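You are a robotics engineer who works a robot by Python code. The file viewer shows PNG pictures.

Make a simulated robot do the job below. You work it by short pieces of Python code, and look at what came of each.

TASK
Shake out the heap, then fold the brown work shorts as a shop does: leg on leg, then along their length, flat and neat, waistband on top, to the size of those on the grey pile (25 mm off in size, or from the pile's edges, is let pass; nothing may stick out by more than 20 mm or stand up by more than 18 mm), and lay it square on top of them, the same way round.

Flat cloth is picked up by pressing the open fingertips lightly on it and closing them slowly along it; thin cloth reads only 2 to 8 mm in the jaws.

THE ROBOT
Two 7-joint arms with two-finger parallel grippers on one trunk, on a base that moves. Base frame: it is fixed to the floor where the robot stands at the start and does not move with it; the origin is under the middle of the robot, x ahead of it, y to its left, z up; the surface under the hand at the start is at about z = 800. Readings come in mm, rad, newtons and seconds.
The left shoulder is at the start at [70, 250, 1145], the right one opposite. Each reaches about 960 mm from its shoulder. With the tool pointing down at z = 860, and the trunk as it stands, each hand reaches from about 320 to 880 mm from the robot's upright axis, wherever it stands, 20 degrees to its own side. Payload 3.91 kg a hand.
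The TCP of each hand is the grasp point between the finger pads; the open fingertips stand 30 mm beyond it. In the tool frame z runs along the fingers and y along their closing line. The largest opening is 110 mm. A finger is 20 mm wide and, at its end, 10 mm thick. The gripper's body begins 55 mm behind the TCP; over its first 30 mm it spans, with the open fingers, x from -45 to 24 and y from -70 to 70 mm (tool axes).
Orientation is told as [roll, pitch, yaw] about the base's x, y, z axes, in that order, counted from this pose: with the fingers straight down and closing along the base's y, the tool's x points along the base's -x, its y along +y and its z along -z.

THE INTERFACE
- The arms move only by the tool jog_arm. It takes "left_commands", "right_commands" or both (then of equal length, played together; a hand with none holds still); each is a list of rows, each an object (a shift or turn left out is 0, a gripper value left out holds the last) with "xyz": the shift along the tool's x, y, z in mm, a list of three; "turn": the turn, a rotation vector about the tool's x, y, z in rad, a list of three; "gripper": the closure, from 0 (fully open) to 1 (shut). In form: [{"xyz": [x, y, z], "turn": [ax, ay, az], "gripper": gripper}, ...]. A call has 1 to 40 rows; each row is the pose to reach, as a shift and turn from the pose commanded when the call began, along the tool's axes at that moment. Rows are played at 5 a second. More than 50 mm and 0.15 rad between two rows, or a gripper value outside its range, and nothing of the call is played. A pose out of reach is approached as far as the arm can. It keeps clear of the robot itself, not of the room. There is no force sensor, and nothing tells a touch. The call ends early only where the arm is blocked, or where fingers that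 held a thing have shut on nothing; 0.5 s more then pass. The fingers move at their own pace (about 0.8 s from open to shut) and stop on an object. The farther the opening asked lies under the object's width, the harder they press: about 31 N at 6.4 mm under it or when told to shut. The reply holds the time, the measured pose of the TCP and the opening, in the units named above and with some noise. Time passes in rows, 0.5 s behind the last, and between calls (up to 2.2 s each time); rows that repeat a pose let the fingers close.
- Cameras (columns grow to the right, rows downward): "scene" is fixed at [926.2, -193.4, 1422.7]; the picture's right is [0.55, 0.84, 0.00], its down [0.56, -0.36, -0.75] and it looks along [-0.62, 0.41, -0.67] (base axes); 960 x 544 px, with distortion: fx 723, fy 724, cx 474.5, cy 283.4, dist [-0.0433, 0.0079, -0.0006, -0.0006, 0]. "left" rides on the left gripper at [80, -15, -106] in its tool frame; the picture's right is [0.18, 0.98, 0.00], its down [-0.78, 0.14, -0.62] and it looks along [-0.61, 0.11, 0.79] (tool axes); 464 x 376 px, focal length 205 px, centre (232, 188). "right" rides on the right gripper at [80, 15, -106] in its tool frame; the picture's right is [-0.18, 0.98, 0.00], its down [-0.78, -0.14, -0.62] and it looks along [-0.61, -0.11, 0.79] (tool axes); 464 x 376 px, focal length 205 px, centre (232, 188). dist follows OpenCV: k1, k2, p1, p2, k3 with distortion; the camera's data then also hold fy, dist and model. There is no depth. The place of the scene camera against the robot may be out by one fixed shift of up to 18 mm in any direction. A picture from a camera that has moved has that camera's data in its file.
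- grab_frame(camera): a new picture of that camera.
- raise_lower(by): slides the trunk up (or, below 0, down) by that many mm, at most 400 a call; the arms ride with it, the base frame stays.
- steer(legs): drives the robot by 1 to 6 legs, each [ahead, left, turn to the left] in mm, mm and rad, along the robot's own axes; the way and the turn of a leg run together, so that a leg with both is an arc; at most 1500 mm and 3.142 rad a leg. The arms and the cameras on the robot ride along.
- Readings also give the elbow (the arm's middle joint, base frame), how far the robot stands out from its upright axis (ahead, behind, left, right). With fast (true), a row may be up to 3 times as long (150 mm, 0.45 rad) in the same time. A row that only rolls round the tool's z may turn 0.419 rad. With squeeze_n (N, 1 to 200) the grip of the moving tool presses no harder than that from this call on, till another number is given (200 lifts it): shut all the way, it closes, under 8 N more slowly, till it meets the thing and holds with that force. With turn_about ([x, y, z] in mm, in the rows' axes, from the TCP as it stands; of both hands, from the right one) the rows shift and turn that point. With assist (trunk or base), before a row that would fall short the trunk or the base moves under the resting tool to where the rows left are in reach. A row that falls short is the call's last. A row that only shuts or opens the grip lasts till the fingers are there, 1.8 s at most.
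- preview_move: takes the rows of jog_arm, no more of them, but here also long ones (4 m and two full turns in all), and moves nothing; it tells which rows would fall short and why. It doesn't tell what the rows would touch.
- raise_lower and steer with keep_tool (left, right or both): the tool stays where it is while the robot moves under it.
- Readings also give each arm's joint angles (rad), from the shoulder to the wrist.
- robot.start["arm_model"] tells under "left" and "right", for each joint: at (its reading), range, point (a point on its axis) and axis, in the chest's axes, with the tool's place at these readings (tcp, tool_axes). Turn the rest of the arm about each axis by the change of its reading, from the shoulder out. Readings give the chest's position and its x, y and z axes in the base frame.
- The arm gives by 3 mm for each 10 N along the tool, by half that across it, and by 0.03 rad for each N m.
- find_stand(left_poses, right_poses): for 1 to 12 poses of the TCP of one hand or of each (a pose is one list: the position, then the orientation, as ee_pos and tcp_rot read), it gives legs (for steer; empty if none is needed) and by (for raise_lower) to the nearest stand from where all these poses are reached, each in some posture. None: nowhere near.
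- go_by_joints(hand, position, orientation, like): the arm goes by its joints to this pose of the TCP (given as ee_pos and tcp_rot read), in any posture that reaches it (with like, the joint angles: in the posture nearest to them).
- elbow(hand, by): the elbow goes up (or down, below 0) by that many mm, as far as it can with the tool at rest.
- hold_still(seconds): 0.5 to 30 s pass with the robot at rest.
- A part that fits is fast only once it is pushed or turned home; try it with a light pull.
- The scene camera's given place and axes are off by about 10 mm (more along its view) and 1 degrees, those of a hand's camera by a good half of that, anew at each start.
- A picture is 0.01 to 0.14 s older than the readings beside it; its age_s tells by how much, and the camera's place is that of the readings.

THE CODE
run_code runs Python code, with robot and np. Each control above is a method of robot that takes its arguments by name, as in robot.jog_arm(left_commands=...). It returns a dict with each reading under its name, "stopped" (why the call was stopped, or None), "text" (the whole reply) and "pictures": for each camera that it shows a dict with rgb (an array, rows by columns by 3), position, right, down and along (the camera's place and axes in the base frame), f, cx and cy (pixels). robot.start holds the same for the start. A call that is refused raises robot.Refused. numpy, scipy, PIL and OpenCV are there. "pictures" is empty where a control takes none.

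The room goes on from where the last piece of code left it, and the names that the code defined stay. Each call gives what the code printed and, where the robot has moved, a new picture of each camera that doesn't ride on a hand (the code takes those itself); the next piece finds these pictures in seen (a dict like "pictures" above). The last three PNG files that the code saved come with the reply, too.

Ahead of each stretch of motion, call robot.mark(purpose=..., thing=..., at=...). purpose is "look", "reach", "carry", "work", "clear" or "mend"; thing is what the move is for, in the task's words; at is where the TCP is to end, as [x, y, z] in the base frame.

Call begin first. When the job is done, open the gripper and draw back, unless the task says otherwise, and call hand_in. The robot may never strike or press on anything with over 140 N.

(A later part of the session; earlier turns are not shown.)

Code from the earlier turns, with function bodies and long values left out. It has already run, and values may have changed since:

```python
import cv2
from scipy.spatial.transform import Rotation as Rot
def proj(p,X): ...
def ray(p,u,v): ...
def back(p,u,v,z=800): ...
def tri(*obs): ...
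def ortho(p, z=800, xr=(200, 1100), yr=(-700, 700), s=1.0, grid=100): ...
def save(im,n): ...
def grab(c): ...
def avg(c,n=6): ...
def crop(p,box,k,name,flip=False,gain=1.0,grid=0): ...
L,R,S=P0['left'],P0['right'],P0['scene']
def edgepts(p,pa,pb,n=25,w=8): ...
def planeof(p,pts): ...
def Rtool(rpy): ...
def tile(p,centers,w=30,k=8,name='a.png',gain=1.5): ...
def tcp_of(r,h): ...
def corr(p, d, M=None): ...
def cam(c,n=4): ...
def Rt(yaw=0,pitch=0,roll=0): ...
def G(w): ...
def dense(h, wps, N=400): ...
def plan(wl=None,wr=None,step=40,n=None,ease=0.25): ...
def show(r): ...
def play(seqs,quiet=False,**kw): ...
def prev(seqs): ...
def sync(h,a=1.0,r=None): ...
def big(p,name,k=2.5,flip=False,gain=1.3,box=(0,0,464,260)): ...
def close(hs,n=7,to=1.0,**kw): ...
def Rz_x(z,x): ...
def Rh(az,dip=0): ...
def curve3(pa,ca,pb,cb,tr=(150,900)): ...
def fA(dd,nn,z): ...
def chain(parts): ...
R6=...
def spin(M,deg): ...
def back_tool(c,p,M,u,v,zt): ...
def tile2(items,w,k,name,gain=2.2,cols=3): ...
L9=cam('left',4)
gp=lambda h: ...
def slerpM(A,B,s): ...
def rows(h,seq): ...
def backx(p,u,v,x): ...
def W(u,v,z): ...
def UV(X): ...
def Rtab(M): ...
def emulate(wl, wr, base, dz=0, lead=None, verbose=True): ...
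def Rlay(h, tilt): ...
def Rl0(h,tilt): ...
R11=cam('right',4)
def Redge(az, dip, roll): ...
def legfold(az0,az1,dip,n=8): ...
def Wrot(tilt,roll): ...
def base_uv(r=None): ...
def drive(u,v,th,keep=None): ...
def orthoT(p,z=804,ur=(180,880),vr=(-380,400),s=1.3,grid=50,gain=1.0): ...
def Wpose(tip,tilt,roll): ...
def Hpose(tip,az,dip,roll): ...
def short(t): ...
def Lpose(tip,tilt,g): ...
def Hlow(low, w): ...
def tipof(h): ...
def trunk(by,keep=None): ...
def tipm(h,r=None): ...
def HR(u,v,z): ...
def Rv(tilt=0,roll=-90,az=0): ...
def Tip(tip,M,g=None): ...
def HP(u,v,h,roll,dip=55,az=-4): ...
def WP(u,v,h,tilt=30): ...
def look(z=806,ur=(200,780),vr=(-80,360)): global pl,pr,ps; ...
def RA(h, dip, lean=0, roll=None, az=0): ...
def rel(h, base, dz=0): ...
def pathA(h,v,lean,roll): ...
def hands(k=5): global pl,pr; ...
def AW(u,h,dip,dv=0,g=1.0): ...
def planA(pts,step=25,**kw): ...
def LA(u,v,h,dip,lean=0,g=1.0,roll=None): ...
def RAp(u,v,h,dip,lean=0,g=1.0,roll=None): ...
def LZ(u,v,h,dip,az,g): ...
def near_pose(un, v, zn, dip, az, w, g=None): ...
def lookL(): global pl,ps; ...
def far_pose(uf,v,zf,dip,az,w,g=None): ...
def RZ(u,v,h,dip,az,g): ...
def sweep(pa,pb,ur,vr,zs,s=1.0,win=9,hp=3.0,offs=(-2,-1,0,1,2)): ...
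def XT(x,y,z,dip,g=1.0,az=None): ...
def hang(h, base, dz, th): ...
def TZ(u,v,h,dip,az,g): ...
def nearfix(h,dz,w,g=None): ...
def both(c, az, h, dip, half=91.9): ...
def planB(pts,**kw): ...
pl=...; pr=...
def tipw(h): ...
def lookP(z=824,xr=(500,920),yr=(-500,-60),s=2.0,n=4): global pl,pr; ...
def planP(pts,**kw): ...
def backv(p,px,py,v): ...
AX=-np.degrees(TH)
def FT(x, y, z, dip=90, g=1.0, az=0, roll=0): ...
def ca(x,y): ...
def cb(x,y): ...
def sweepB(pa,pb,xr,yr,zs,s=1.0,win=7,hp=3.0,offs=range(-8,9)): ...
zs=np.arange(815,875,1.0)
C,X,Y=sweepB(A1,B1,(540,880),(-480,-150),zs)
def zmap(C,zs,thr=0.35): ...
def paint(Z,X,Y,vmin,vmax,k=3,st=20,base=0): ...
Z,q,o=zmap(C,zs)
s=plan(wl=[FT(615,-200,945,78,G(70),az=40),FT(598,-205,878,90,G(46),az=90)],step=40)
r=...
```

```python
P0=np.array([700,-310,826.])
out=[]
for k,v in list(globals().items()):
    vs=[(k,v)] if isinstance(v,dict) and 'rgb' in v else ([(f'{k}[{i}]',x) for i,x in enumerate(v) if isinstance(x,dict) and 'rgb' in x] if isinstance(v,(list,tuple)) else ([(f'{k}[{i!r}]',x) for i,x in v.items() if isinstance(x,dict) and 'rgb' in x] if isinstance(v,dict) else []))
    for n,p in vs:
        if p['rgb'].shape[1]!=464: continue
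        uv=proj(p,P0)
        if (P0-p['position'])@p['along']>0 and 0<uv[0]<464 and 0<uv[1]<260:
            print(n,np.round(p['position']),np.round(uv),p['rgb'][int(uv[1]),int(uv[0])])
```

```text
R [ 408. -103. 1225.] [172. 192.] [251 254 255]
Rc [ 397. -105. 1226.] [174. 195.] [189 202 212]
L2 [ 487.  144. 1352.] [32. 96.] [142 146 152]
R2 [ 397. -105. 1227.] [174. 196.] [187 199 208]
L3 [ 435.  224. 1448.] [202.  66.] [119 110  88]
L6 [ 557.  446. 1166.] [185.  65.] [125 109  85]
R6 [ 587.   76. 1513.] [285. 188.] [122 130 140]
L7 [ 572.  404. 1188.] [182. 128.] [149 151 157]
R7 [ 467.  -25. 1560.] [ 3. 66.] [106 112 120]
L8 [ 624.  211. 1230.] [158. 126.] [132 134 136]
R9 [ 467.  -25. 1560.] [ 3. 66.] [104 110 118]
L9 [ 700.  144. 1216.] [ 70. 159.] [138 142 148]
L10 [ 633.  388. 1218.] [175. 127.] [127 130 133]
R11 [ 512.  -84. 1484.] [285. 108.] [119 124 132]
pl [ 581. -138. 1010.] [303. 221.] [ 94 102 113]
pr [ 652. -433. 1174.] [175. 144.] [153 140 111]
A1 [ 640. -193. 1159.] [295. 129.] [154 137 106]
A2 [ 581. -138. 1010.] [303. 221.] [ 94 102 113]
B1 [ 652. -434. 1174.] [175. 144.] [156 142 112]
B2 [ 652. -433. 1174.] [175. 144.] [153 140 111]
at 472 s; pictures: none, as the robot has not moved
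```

```python
ims=[ortho(p,825,(500,900),(-500,-120),2.2,50) for p in (R,R6,R11,L9)]
brown=np.array([(590,-183),(640,-178),(764,-190),(772,-207),(765,-243),(778,-250),(861,-246),(850,-310),(830,-415),(820,-435),(822,-463),(700,-455),(600,-445),(560,-425),(575,-290),(582,-220)],float)
for im in ims:
    cv2.polylines(im,[np.round(np.c_[(-120-brown[:,1])*2.2,(900-brown[:,0])*2.2]).astype(np.int32)],True,(255,120,0),1)
save(np.vstack([np.hstack(ims[:2]),np.hstack(ims[2:])]),'o.png')
```

```text
at 472 s; pictures: o.png
```

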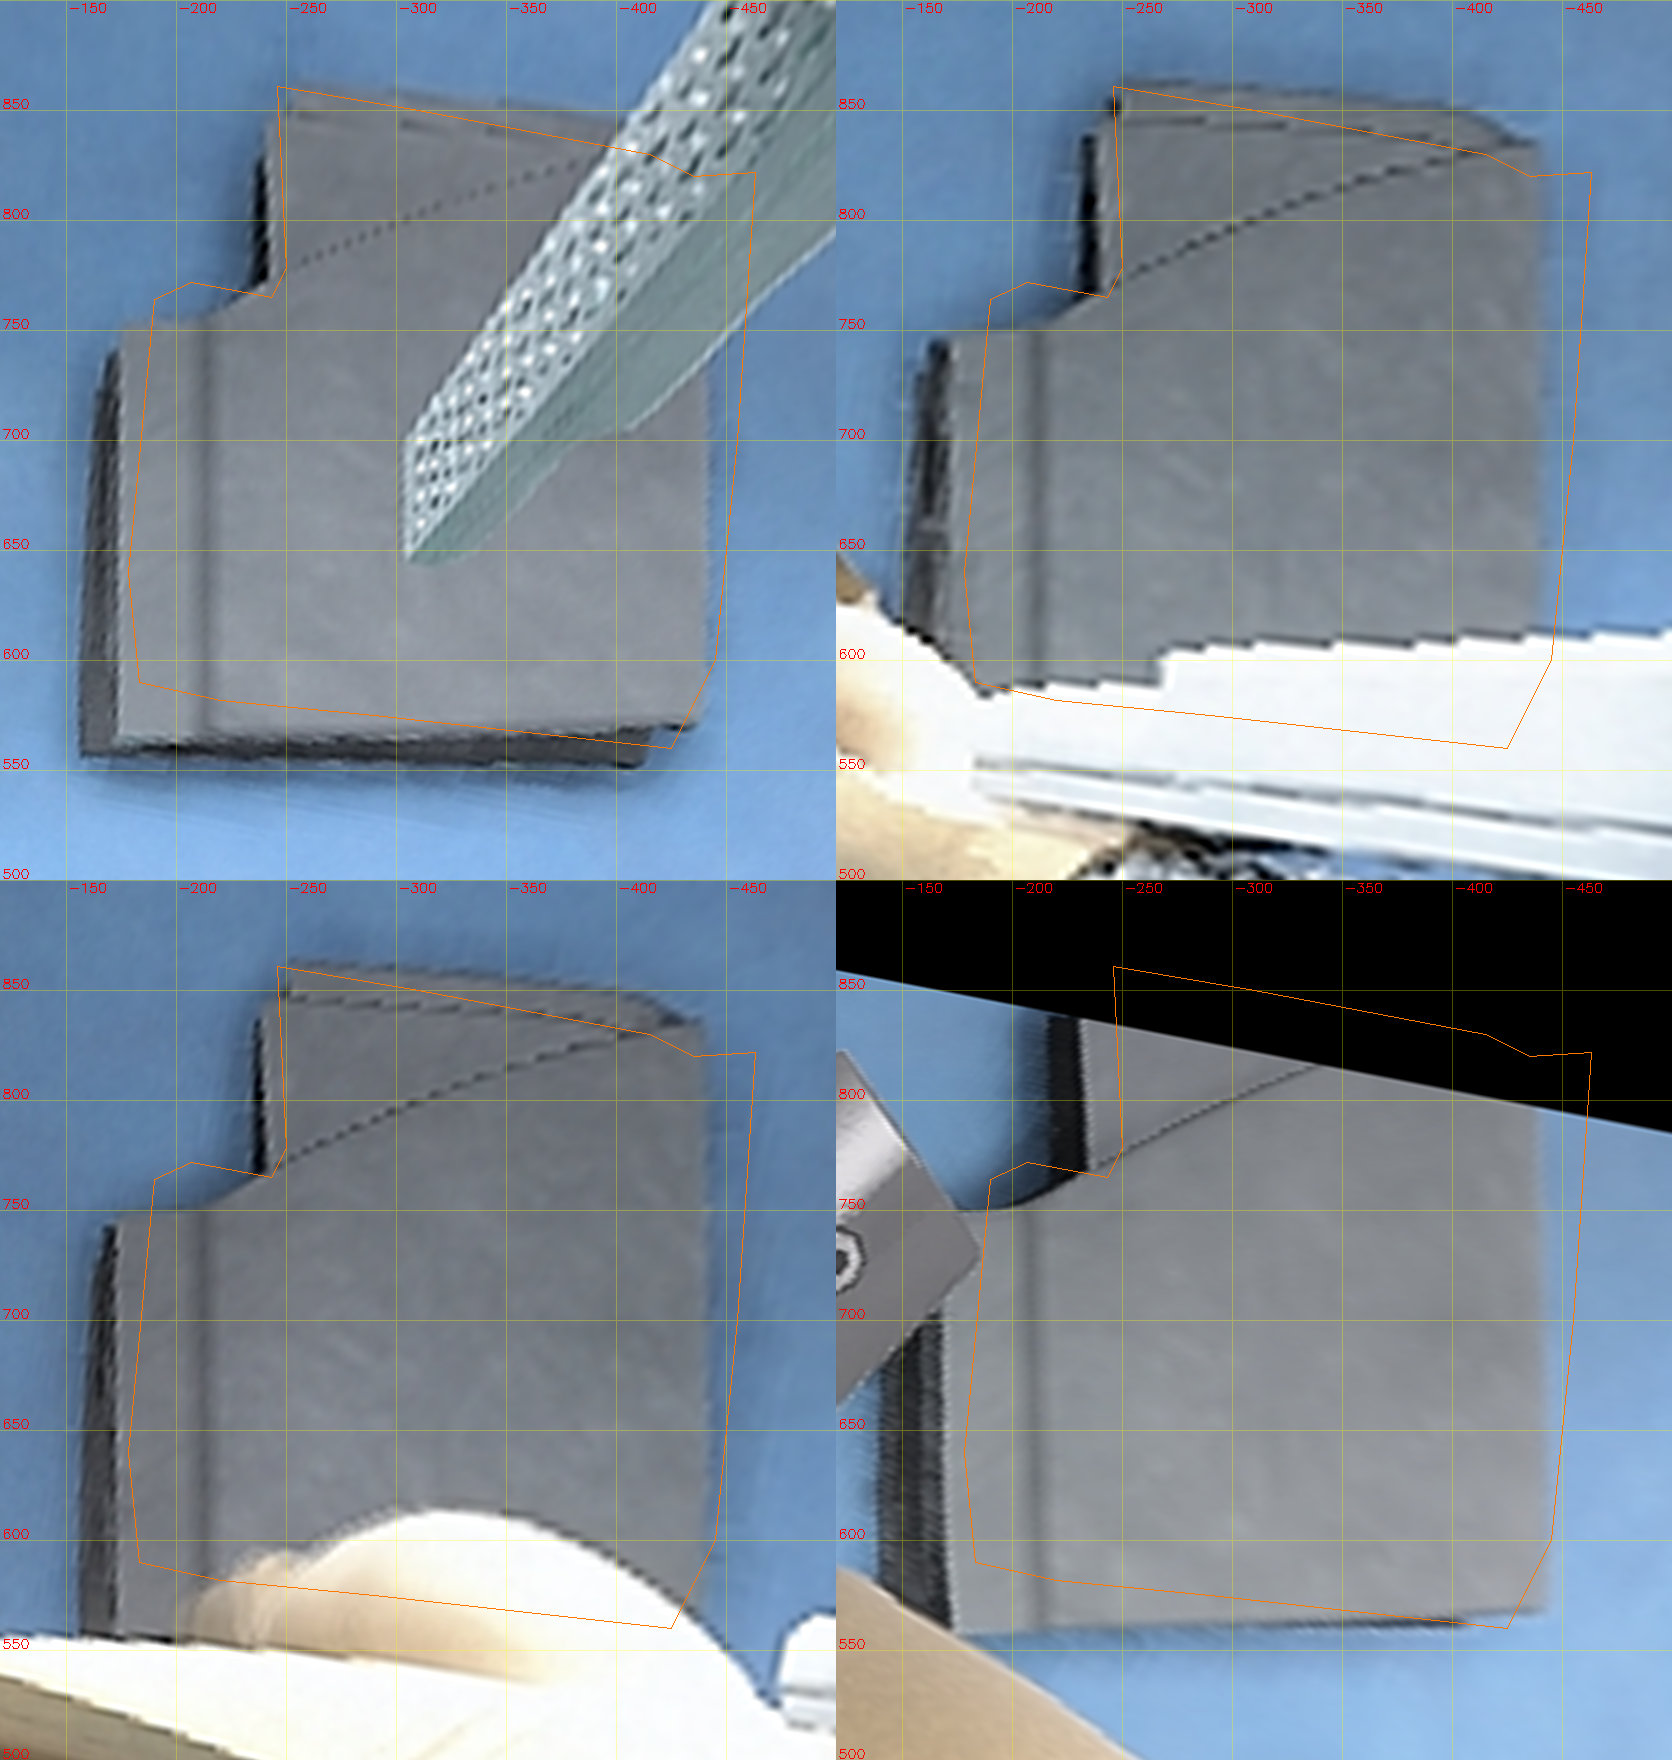

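```python
def FL(x,y,z,az=90,lx=0,ly=0,g=1.0):
    # tip pose; camera toward base azimuth az; fingers lean toward +x by lx and toward +y by ly (deg)
    M=Rot.from_rotvec(np.radians([ly,-lx,0])).as_matrix()@Redge(AX+az,90,0)
    return (np.array([x,y,z],float)-30*M[:,2],M,g)
robot.mark(purpose="reach",thing="brown work shorts, centre fold at the waistband",at=[597,-210,862])
s=plan(wl=[FL(603.5,-208,850,90,4,0,G(42)),FL(603.5,-209,833,90,5,0,G(40))],step=14)
r=play(s); print(tipw('left'))
hands()
pl=cam('left',4); crop(pl,(130,70,400,230),5,'ca.png')
```

```text
left [ 595.5 -210.   865.2] [  4.6   0.5 -90.2] w 40.7 err [-5.4 -1.   2.3] [ 0.009  0.007 -0.003] q [ 1.75  0.7  -1.97  2.05 -1.67  1.24  2.91]
right [ 627.7 -420.6 1035. ] [ -0.1  30.6 179.4] w 98.7 err [-2.3 -0.6 -1. ] [ 0.002 -0.01  -0.01 ] q [ 2.18  0.4  -2.01  2.07 -1.71  1.18  1.69]
t 473.2 stopped None chest [90.5, -371.1, 1122.4]
[ 597.898 -209.739  835.297]
at 473 s; pictures: scene, h.png, ca.png
```

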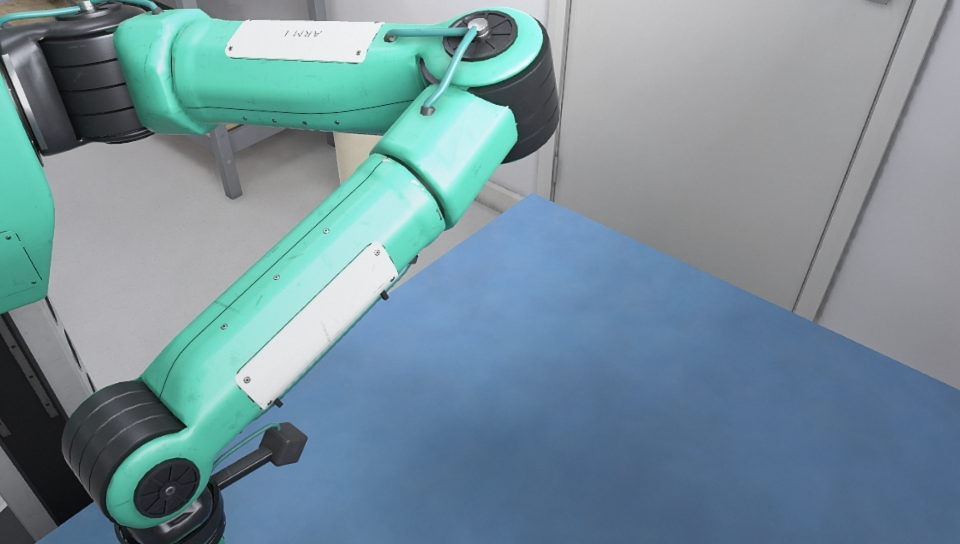

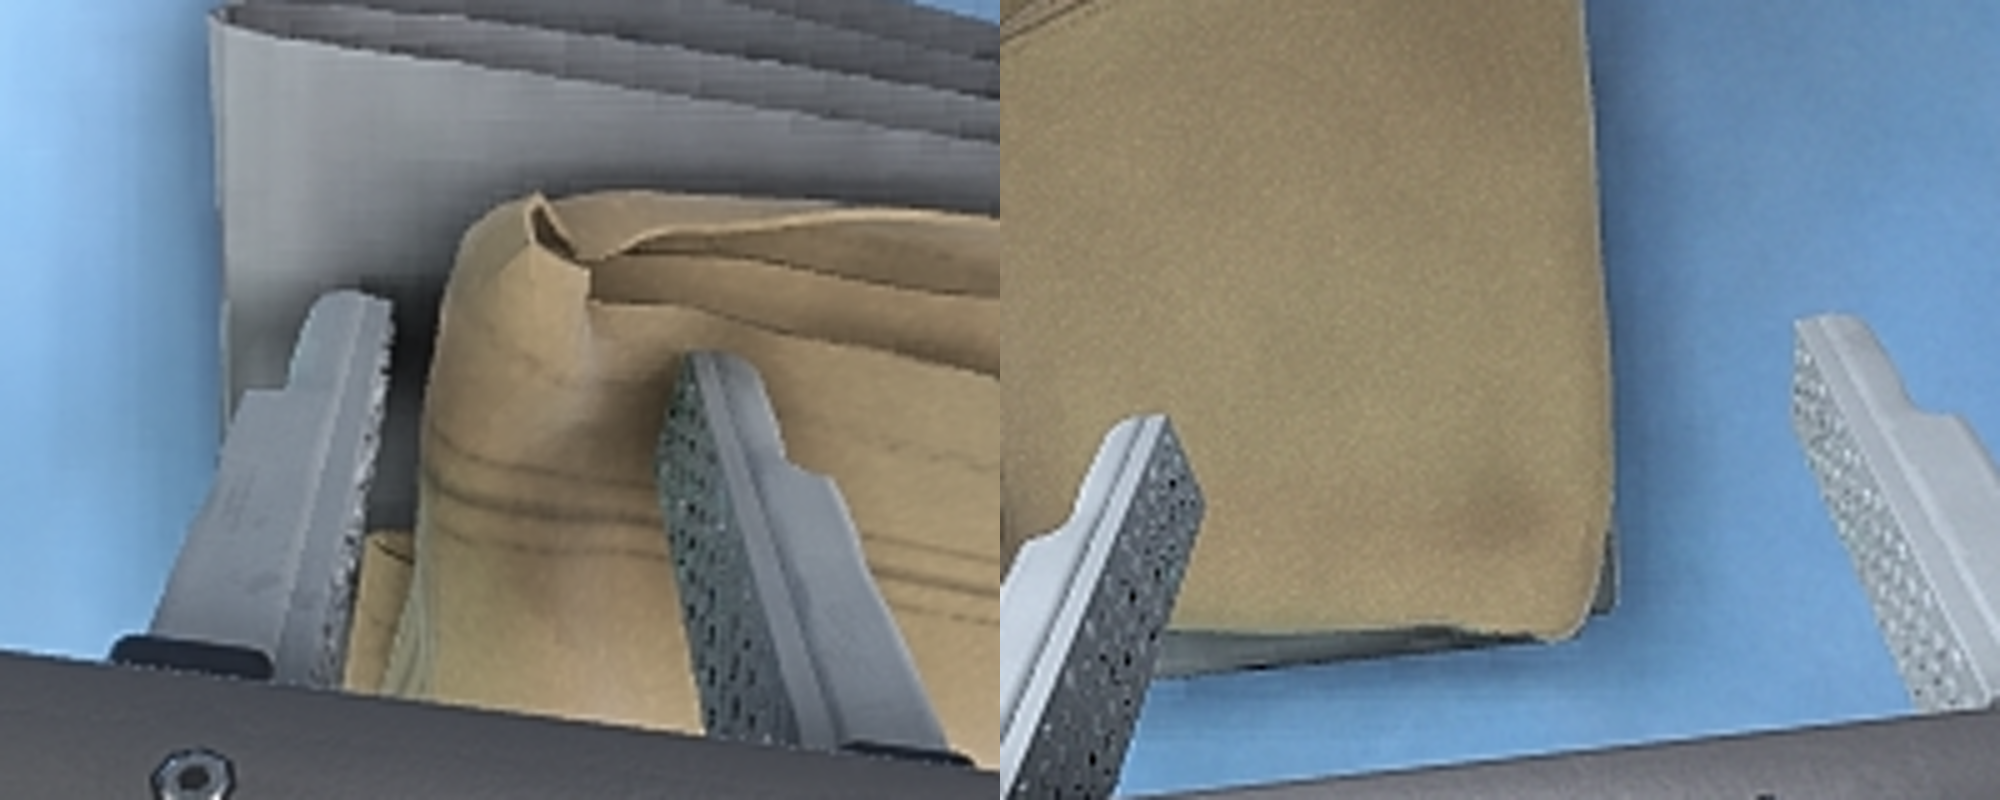

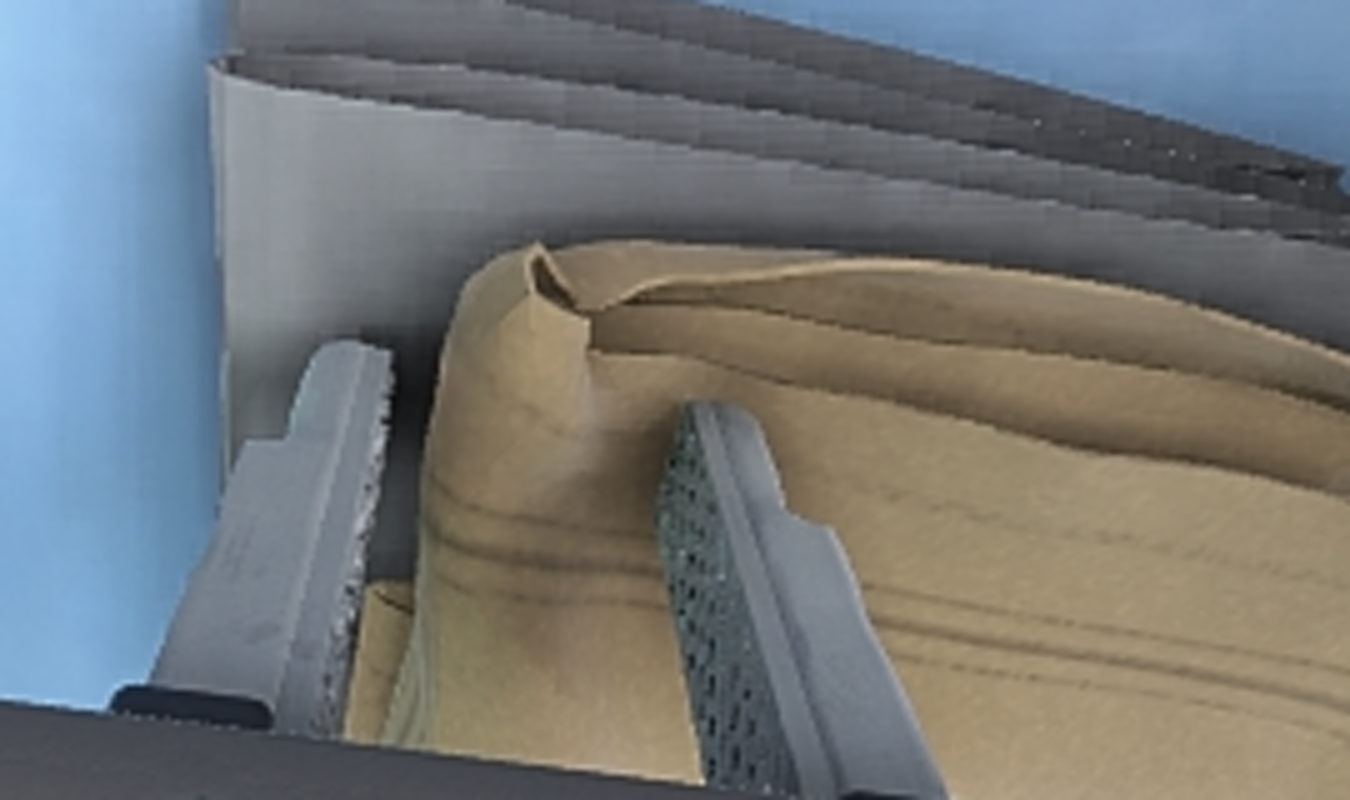

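```python
robot.mark(purpose="work",thing="brown work shorts, square the top layer",at=[556,-202,862])
s=plan(wl=[FL(590,-209,832.5,90,6,0,G(9))],n=7,ease=0.1)
s['left']+= [(s['left'][-1][0],s['left'][-1][1],1.0)]
r=play(s,squeeze_n=15); print(tipw('left'))
lookP(838,(480,920),(-520,-80),2,4)
```

```text
left [ 583.2 -210.7  866.4] [  6.1   0.4 -90.4] w 7.2 err [-3.7 -1.7  4.1] [ 0.007 -0.001 -0.006] q [ 1.75  0.72 -1.97  2.1  -1.71  1.24  2.96]
right [ 627.8 -421.4 1034.6] [ -0.1  30.6 179.4] w 98.7 err [-2.2 -1.4 -1.4] [ 0.002 -0.01  -0.01 ] q [ 2.18  0.41 -2.01  2.07 -1.71  1.18  1.69]
t 475.5 stopped None chest [90.8, -371.5, 1122.4]
[ 586.375 -210.511  836.569]
at 476 s; pictures: scene, h.png, o3.png
```

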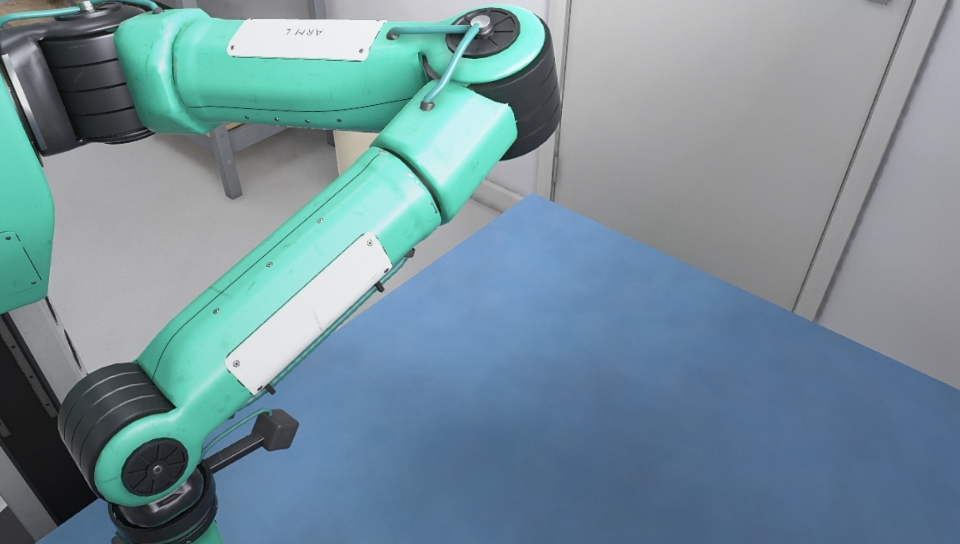

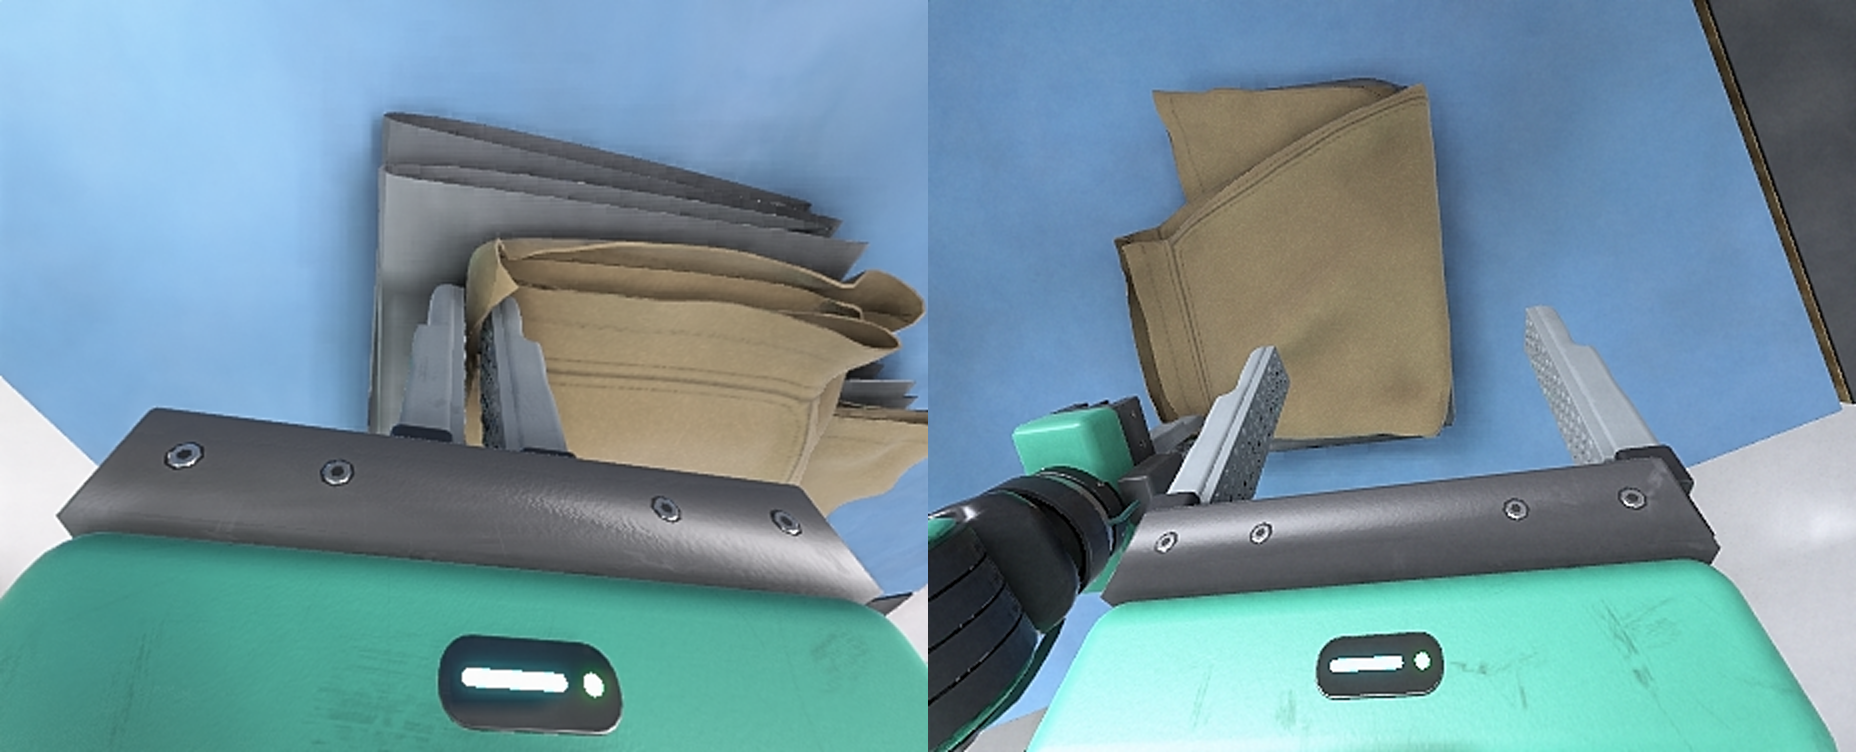

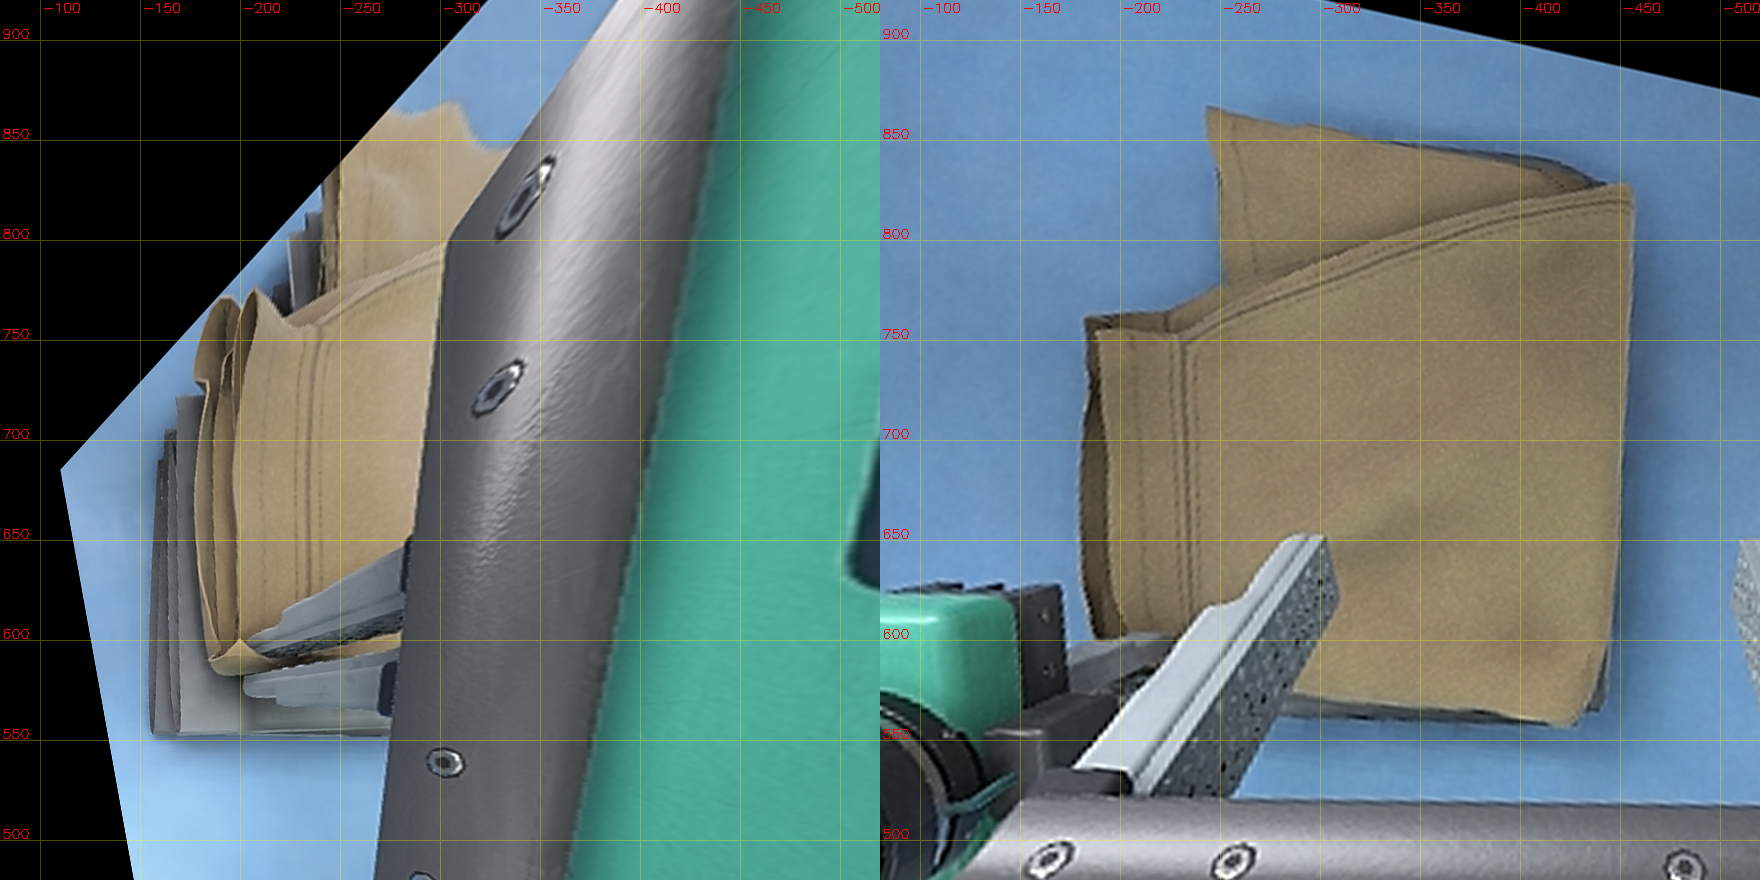

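```python
s=plan(wl=[FL(588,-208,839,91,11,0,1.0),FL(580,-203,840,94,24,0,1.0)],step=14)
r=play(s); print(tipw('left'))
lookP(838,(480,920),(-520,-80),2,4)
```

```text
left [ 563.2 -204.5  868.4] [ 23.1  -0.8 -86.7] w 5.7 err [-4.6 -1.5  1. ] [ 0.013  0.016 -0.006] q [ 1.09  0.8  -1.3   2.31 -2.28  1.67  3.01]
right [ 627.7 -420.9 1034.6] [ -0.1  30.6 179.4] w 98.7 err [-2.3 -0.9 -1.4] [ 0.002 -0.01  -0.01 ] q [ 2.18  0.4  -2.01  2.07 -1.71  1.18  1.69]
t 478.1 stopped None chest [90.9, -371.0, 1122.2]
[ 574.968 -204.206  840.806]
at 479 s; pictures: scene, h.png, o3.png
```

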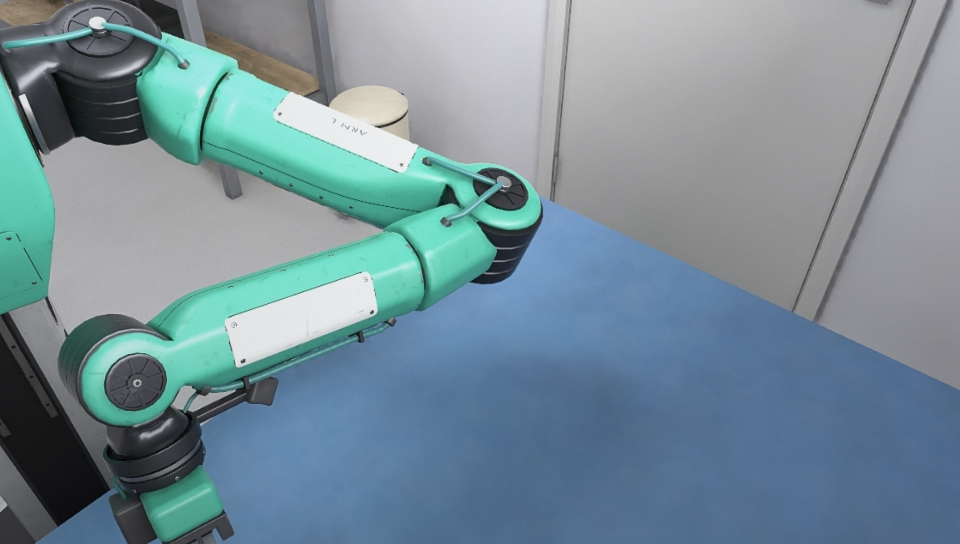

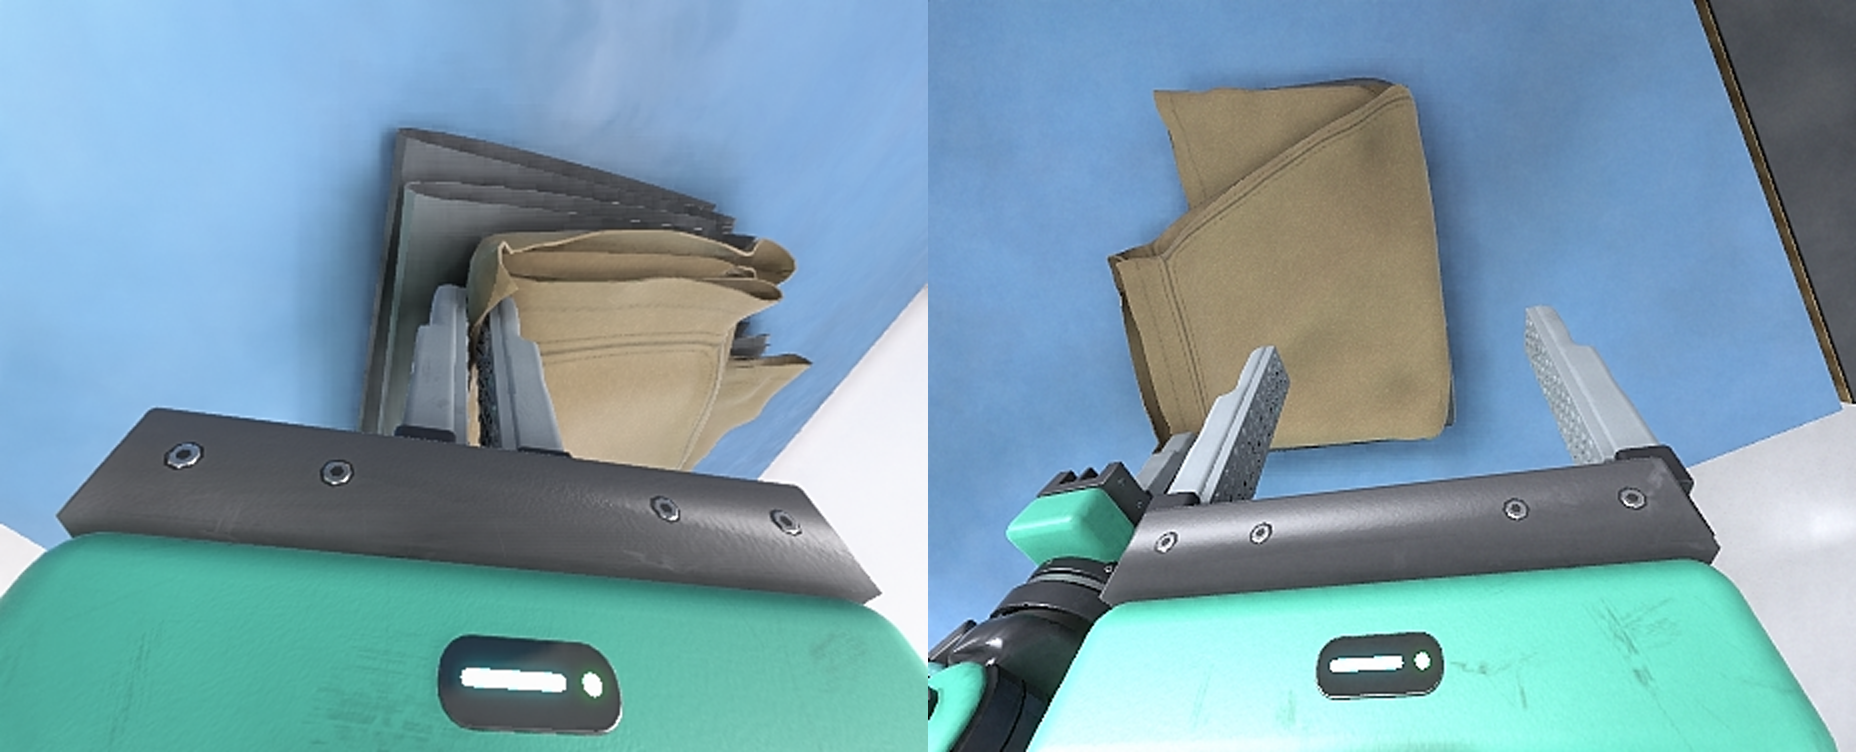

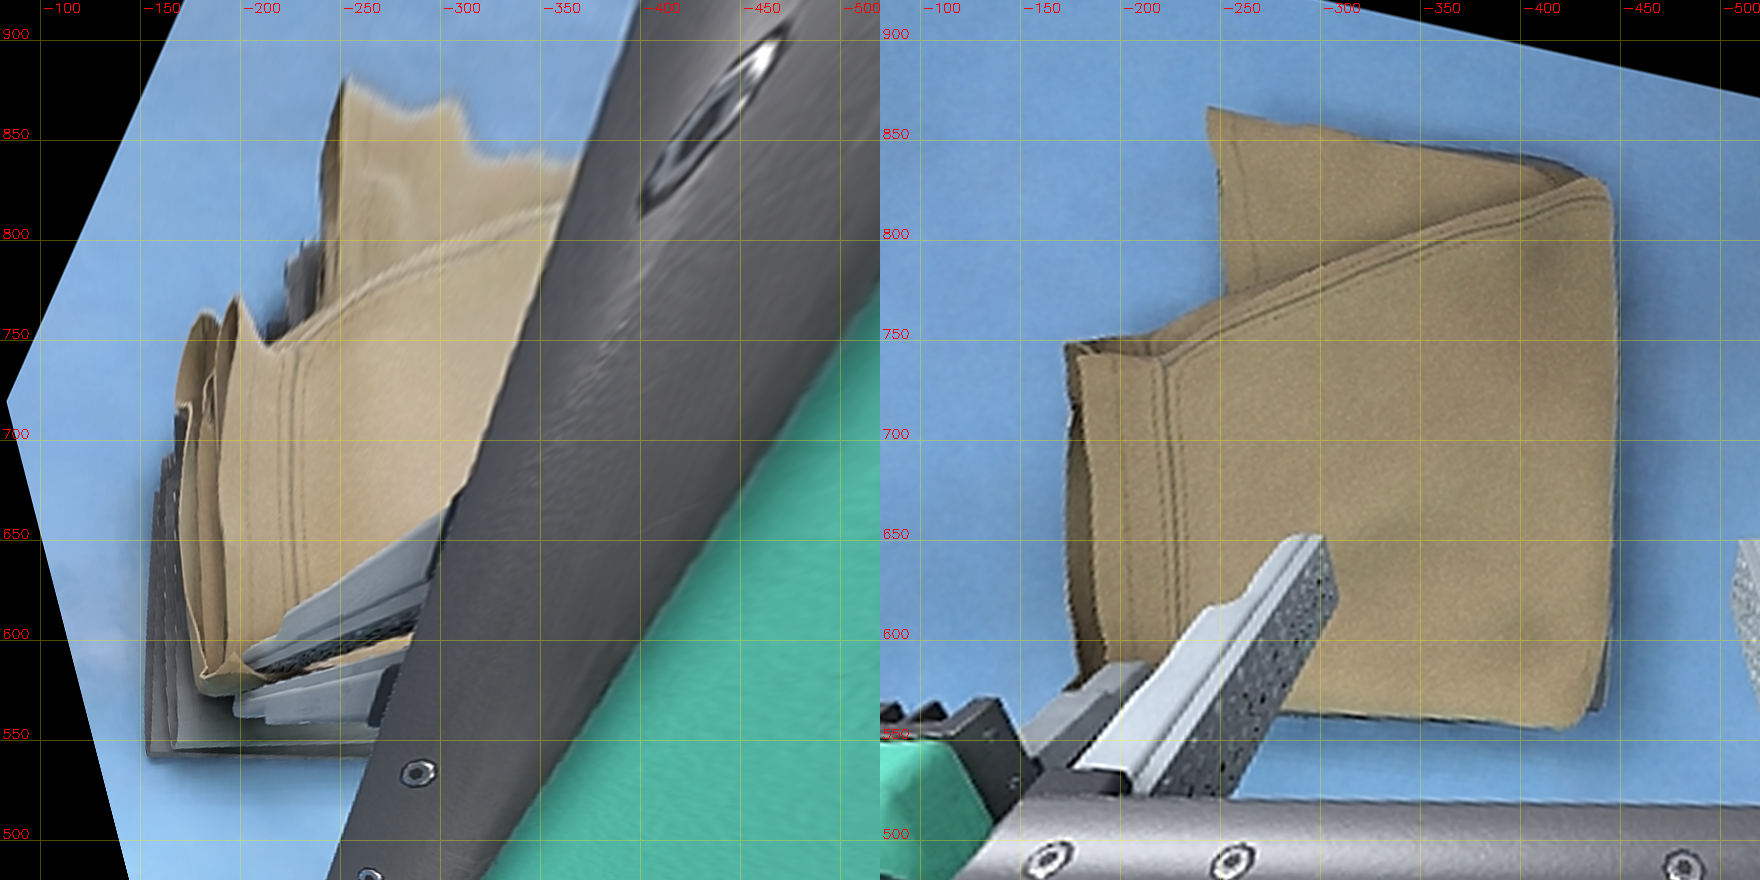

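```python
robot.mark(purpose="clear",thing="brown work shorts",at=[570,-205,915])
s1=plan(wl=[FL(572,-203,841,94,22,0,G(26))],n=3)
r=play(s1,quiet=True)
s=plan(wl=[FL(564,-203,858,93,18,0,G(30)),FL(575,-203,885,90,4,0,G(36))],step=22)
r=play(s,squeeze_n=200); print(tipw('left'),r['left_elbow'])
lookP(838,(480,920),(-520,-80),2,6)
A3,B3=pl,pr
```

```text
left [ 568.3 -204.1  916. ] [  3.5   0.6 -90.4] w 35.9 err [-4.6 -1.1  1.1] [ 0.011  0.009 -0.007] q [ 1.19  0.74 -1.18  2.14 -1.8   1.82  2.87]
right [ 627.6 -420.7 1034.7] [ -0.1  30.6 179.4] w 98.7 err [-2.4 -0.7 -1.3] [ 0.002 -0.01  -0.01 ] q [ 2.18  0.4  -2.01  2.07 -1.71  1.18  1.69]
t 481.8 stopped None chest [90.9, -370.9, 1122.2]
[ 570.131 -203.784  886.058] [445.2, 136.1, 1017.0]
at 482 s; pictures: scene, h.png, o3.png
```

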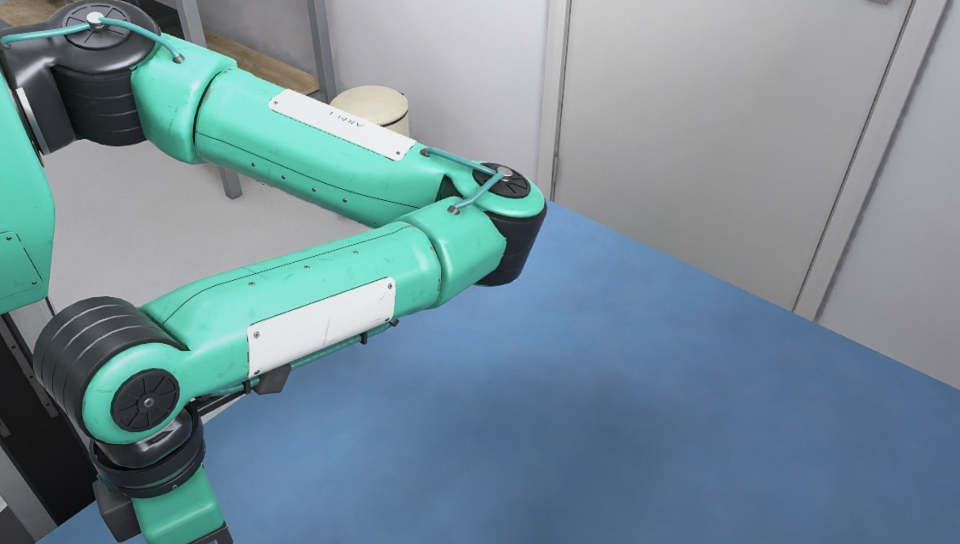

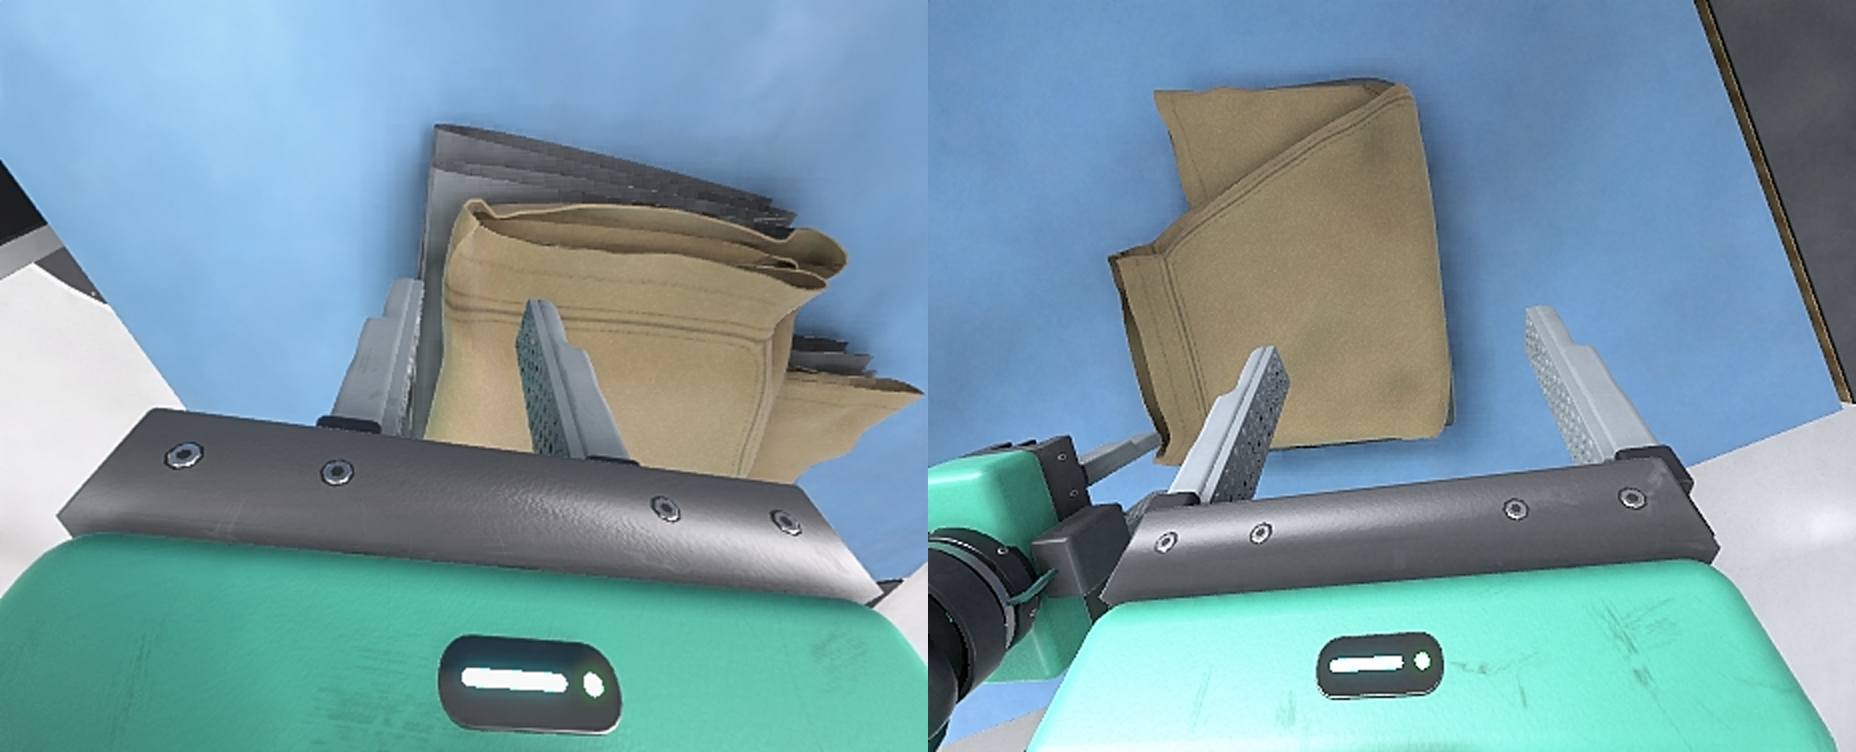

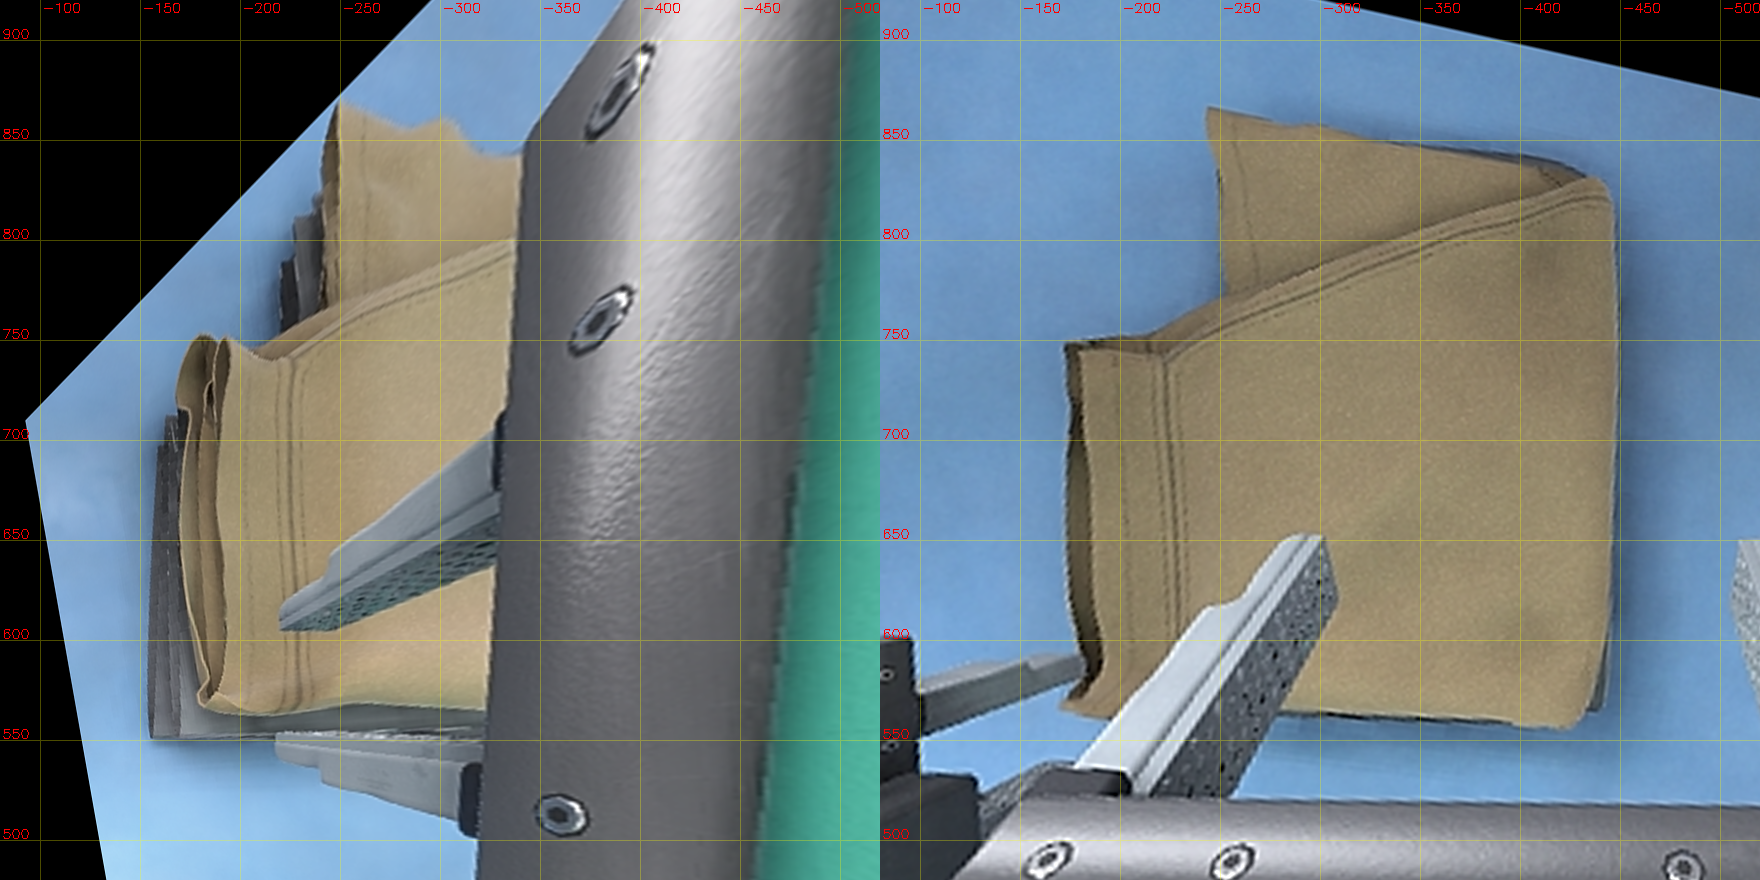

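```python
robot.mark(purpose="look",thing="brown work shorts, height of the near edge",at=[520,-210,990])
s=plan(wl=[FT(560,-203,925,80,G(70),az=50),FT(532,-205,965,64,G(105),az=0)],wr=[FT(590,-420,990,62,G(103)),FT(530,-420,960,64,G(105))],step=40)
r=prev(s)
if 'every row' in r['text']:
    r=play(s)
    lookP(845,(480,920),(-520,-80),2,12)
    A4,B4=pl,pr
    C,X,Y=sweepB(A4,B4,(530,800),(-470,-150),zs,win=5)
    Z,q,o=zmap(C,zs)
    save(np.hstack([paint(Z,X,Y,826,862,base=800,st=15),paint(np.where(q>.35,o-8.,np.nan),X,Y,-8,8)]),'hm.png')
```

```text
every row is in reach
left [ 515.5 -206.9  992.5] [ -0.7  25.4 179.5] w 104.9 err [-3.3 -1.9  0.5] [ 0.011  0.011 -0.003] q [ 1.66  0.83 -1.51  2.48 -1.87  1.64  1.62]
right [ 515.7 -420.3  983.7] [  0.2  26.8 179.7] w 104.7 err [-1.1 -0.3 -3.3] [-0.003 -0.014 -0.006] q [ 2.17  0.35 -2.    2.34 -1.76  1.22  2.  ]
t 485.8 stopped None chest [90.7, -370.9, 1122.3]
at 486 s; pictures: scene, h.png, o3.png, hm.png
```

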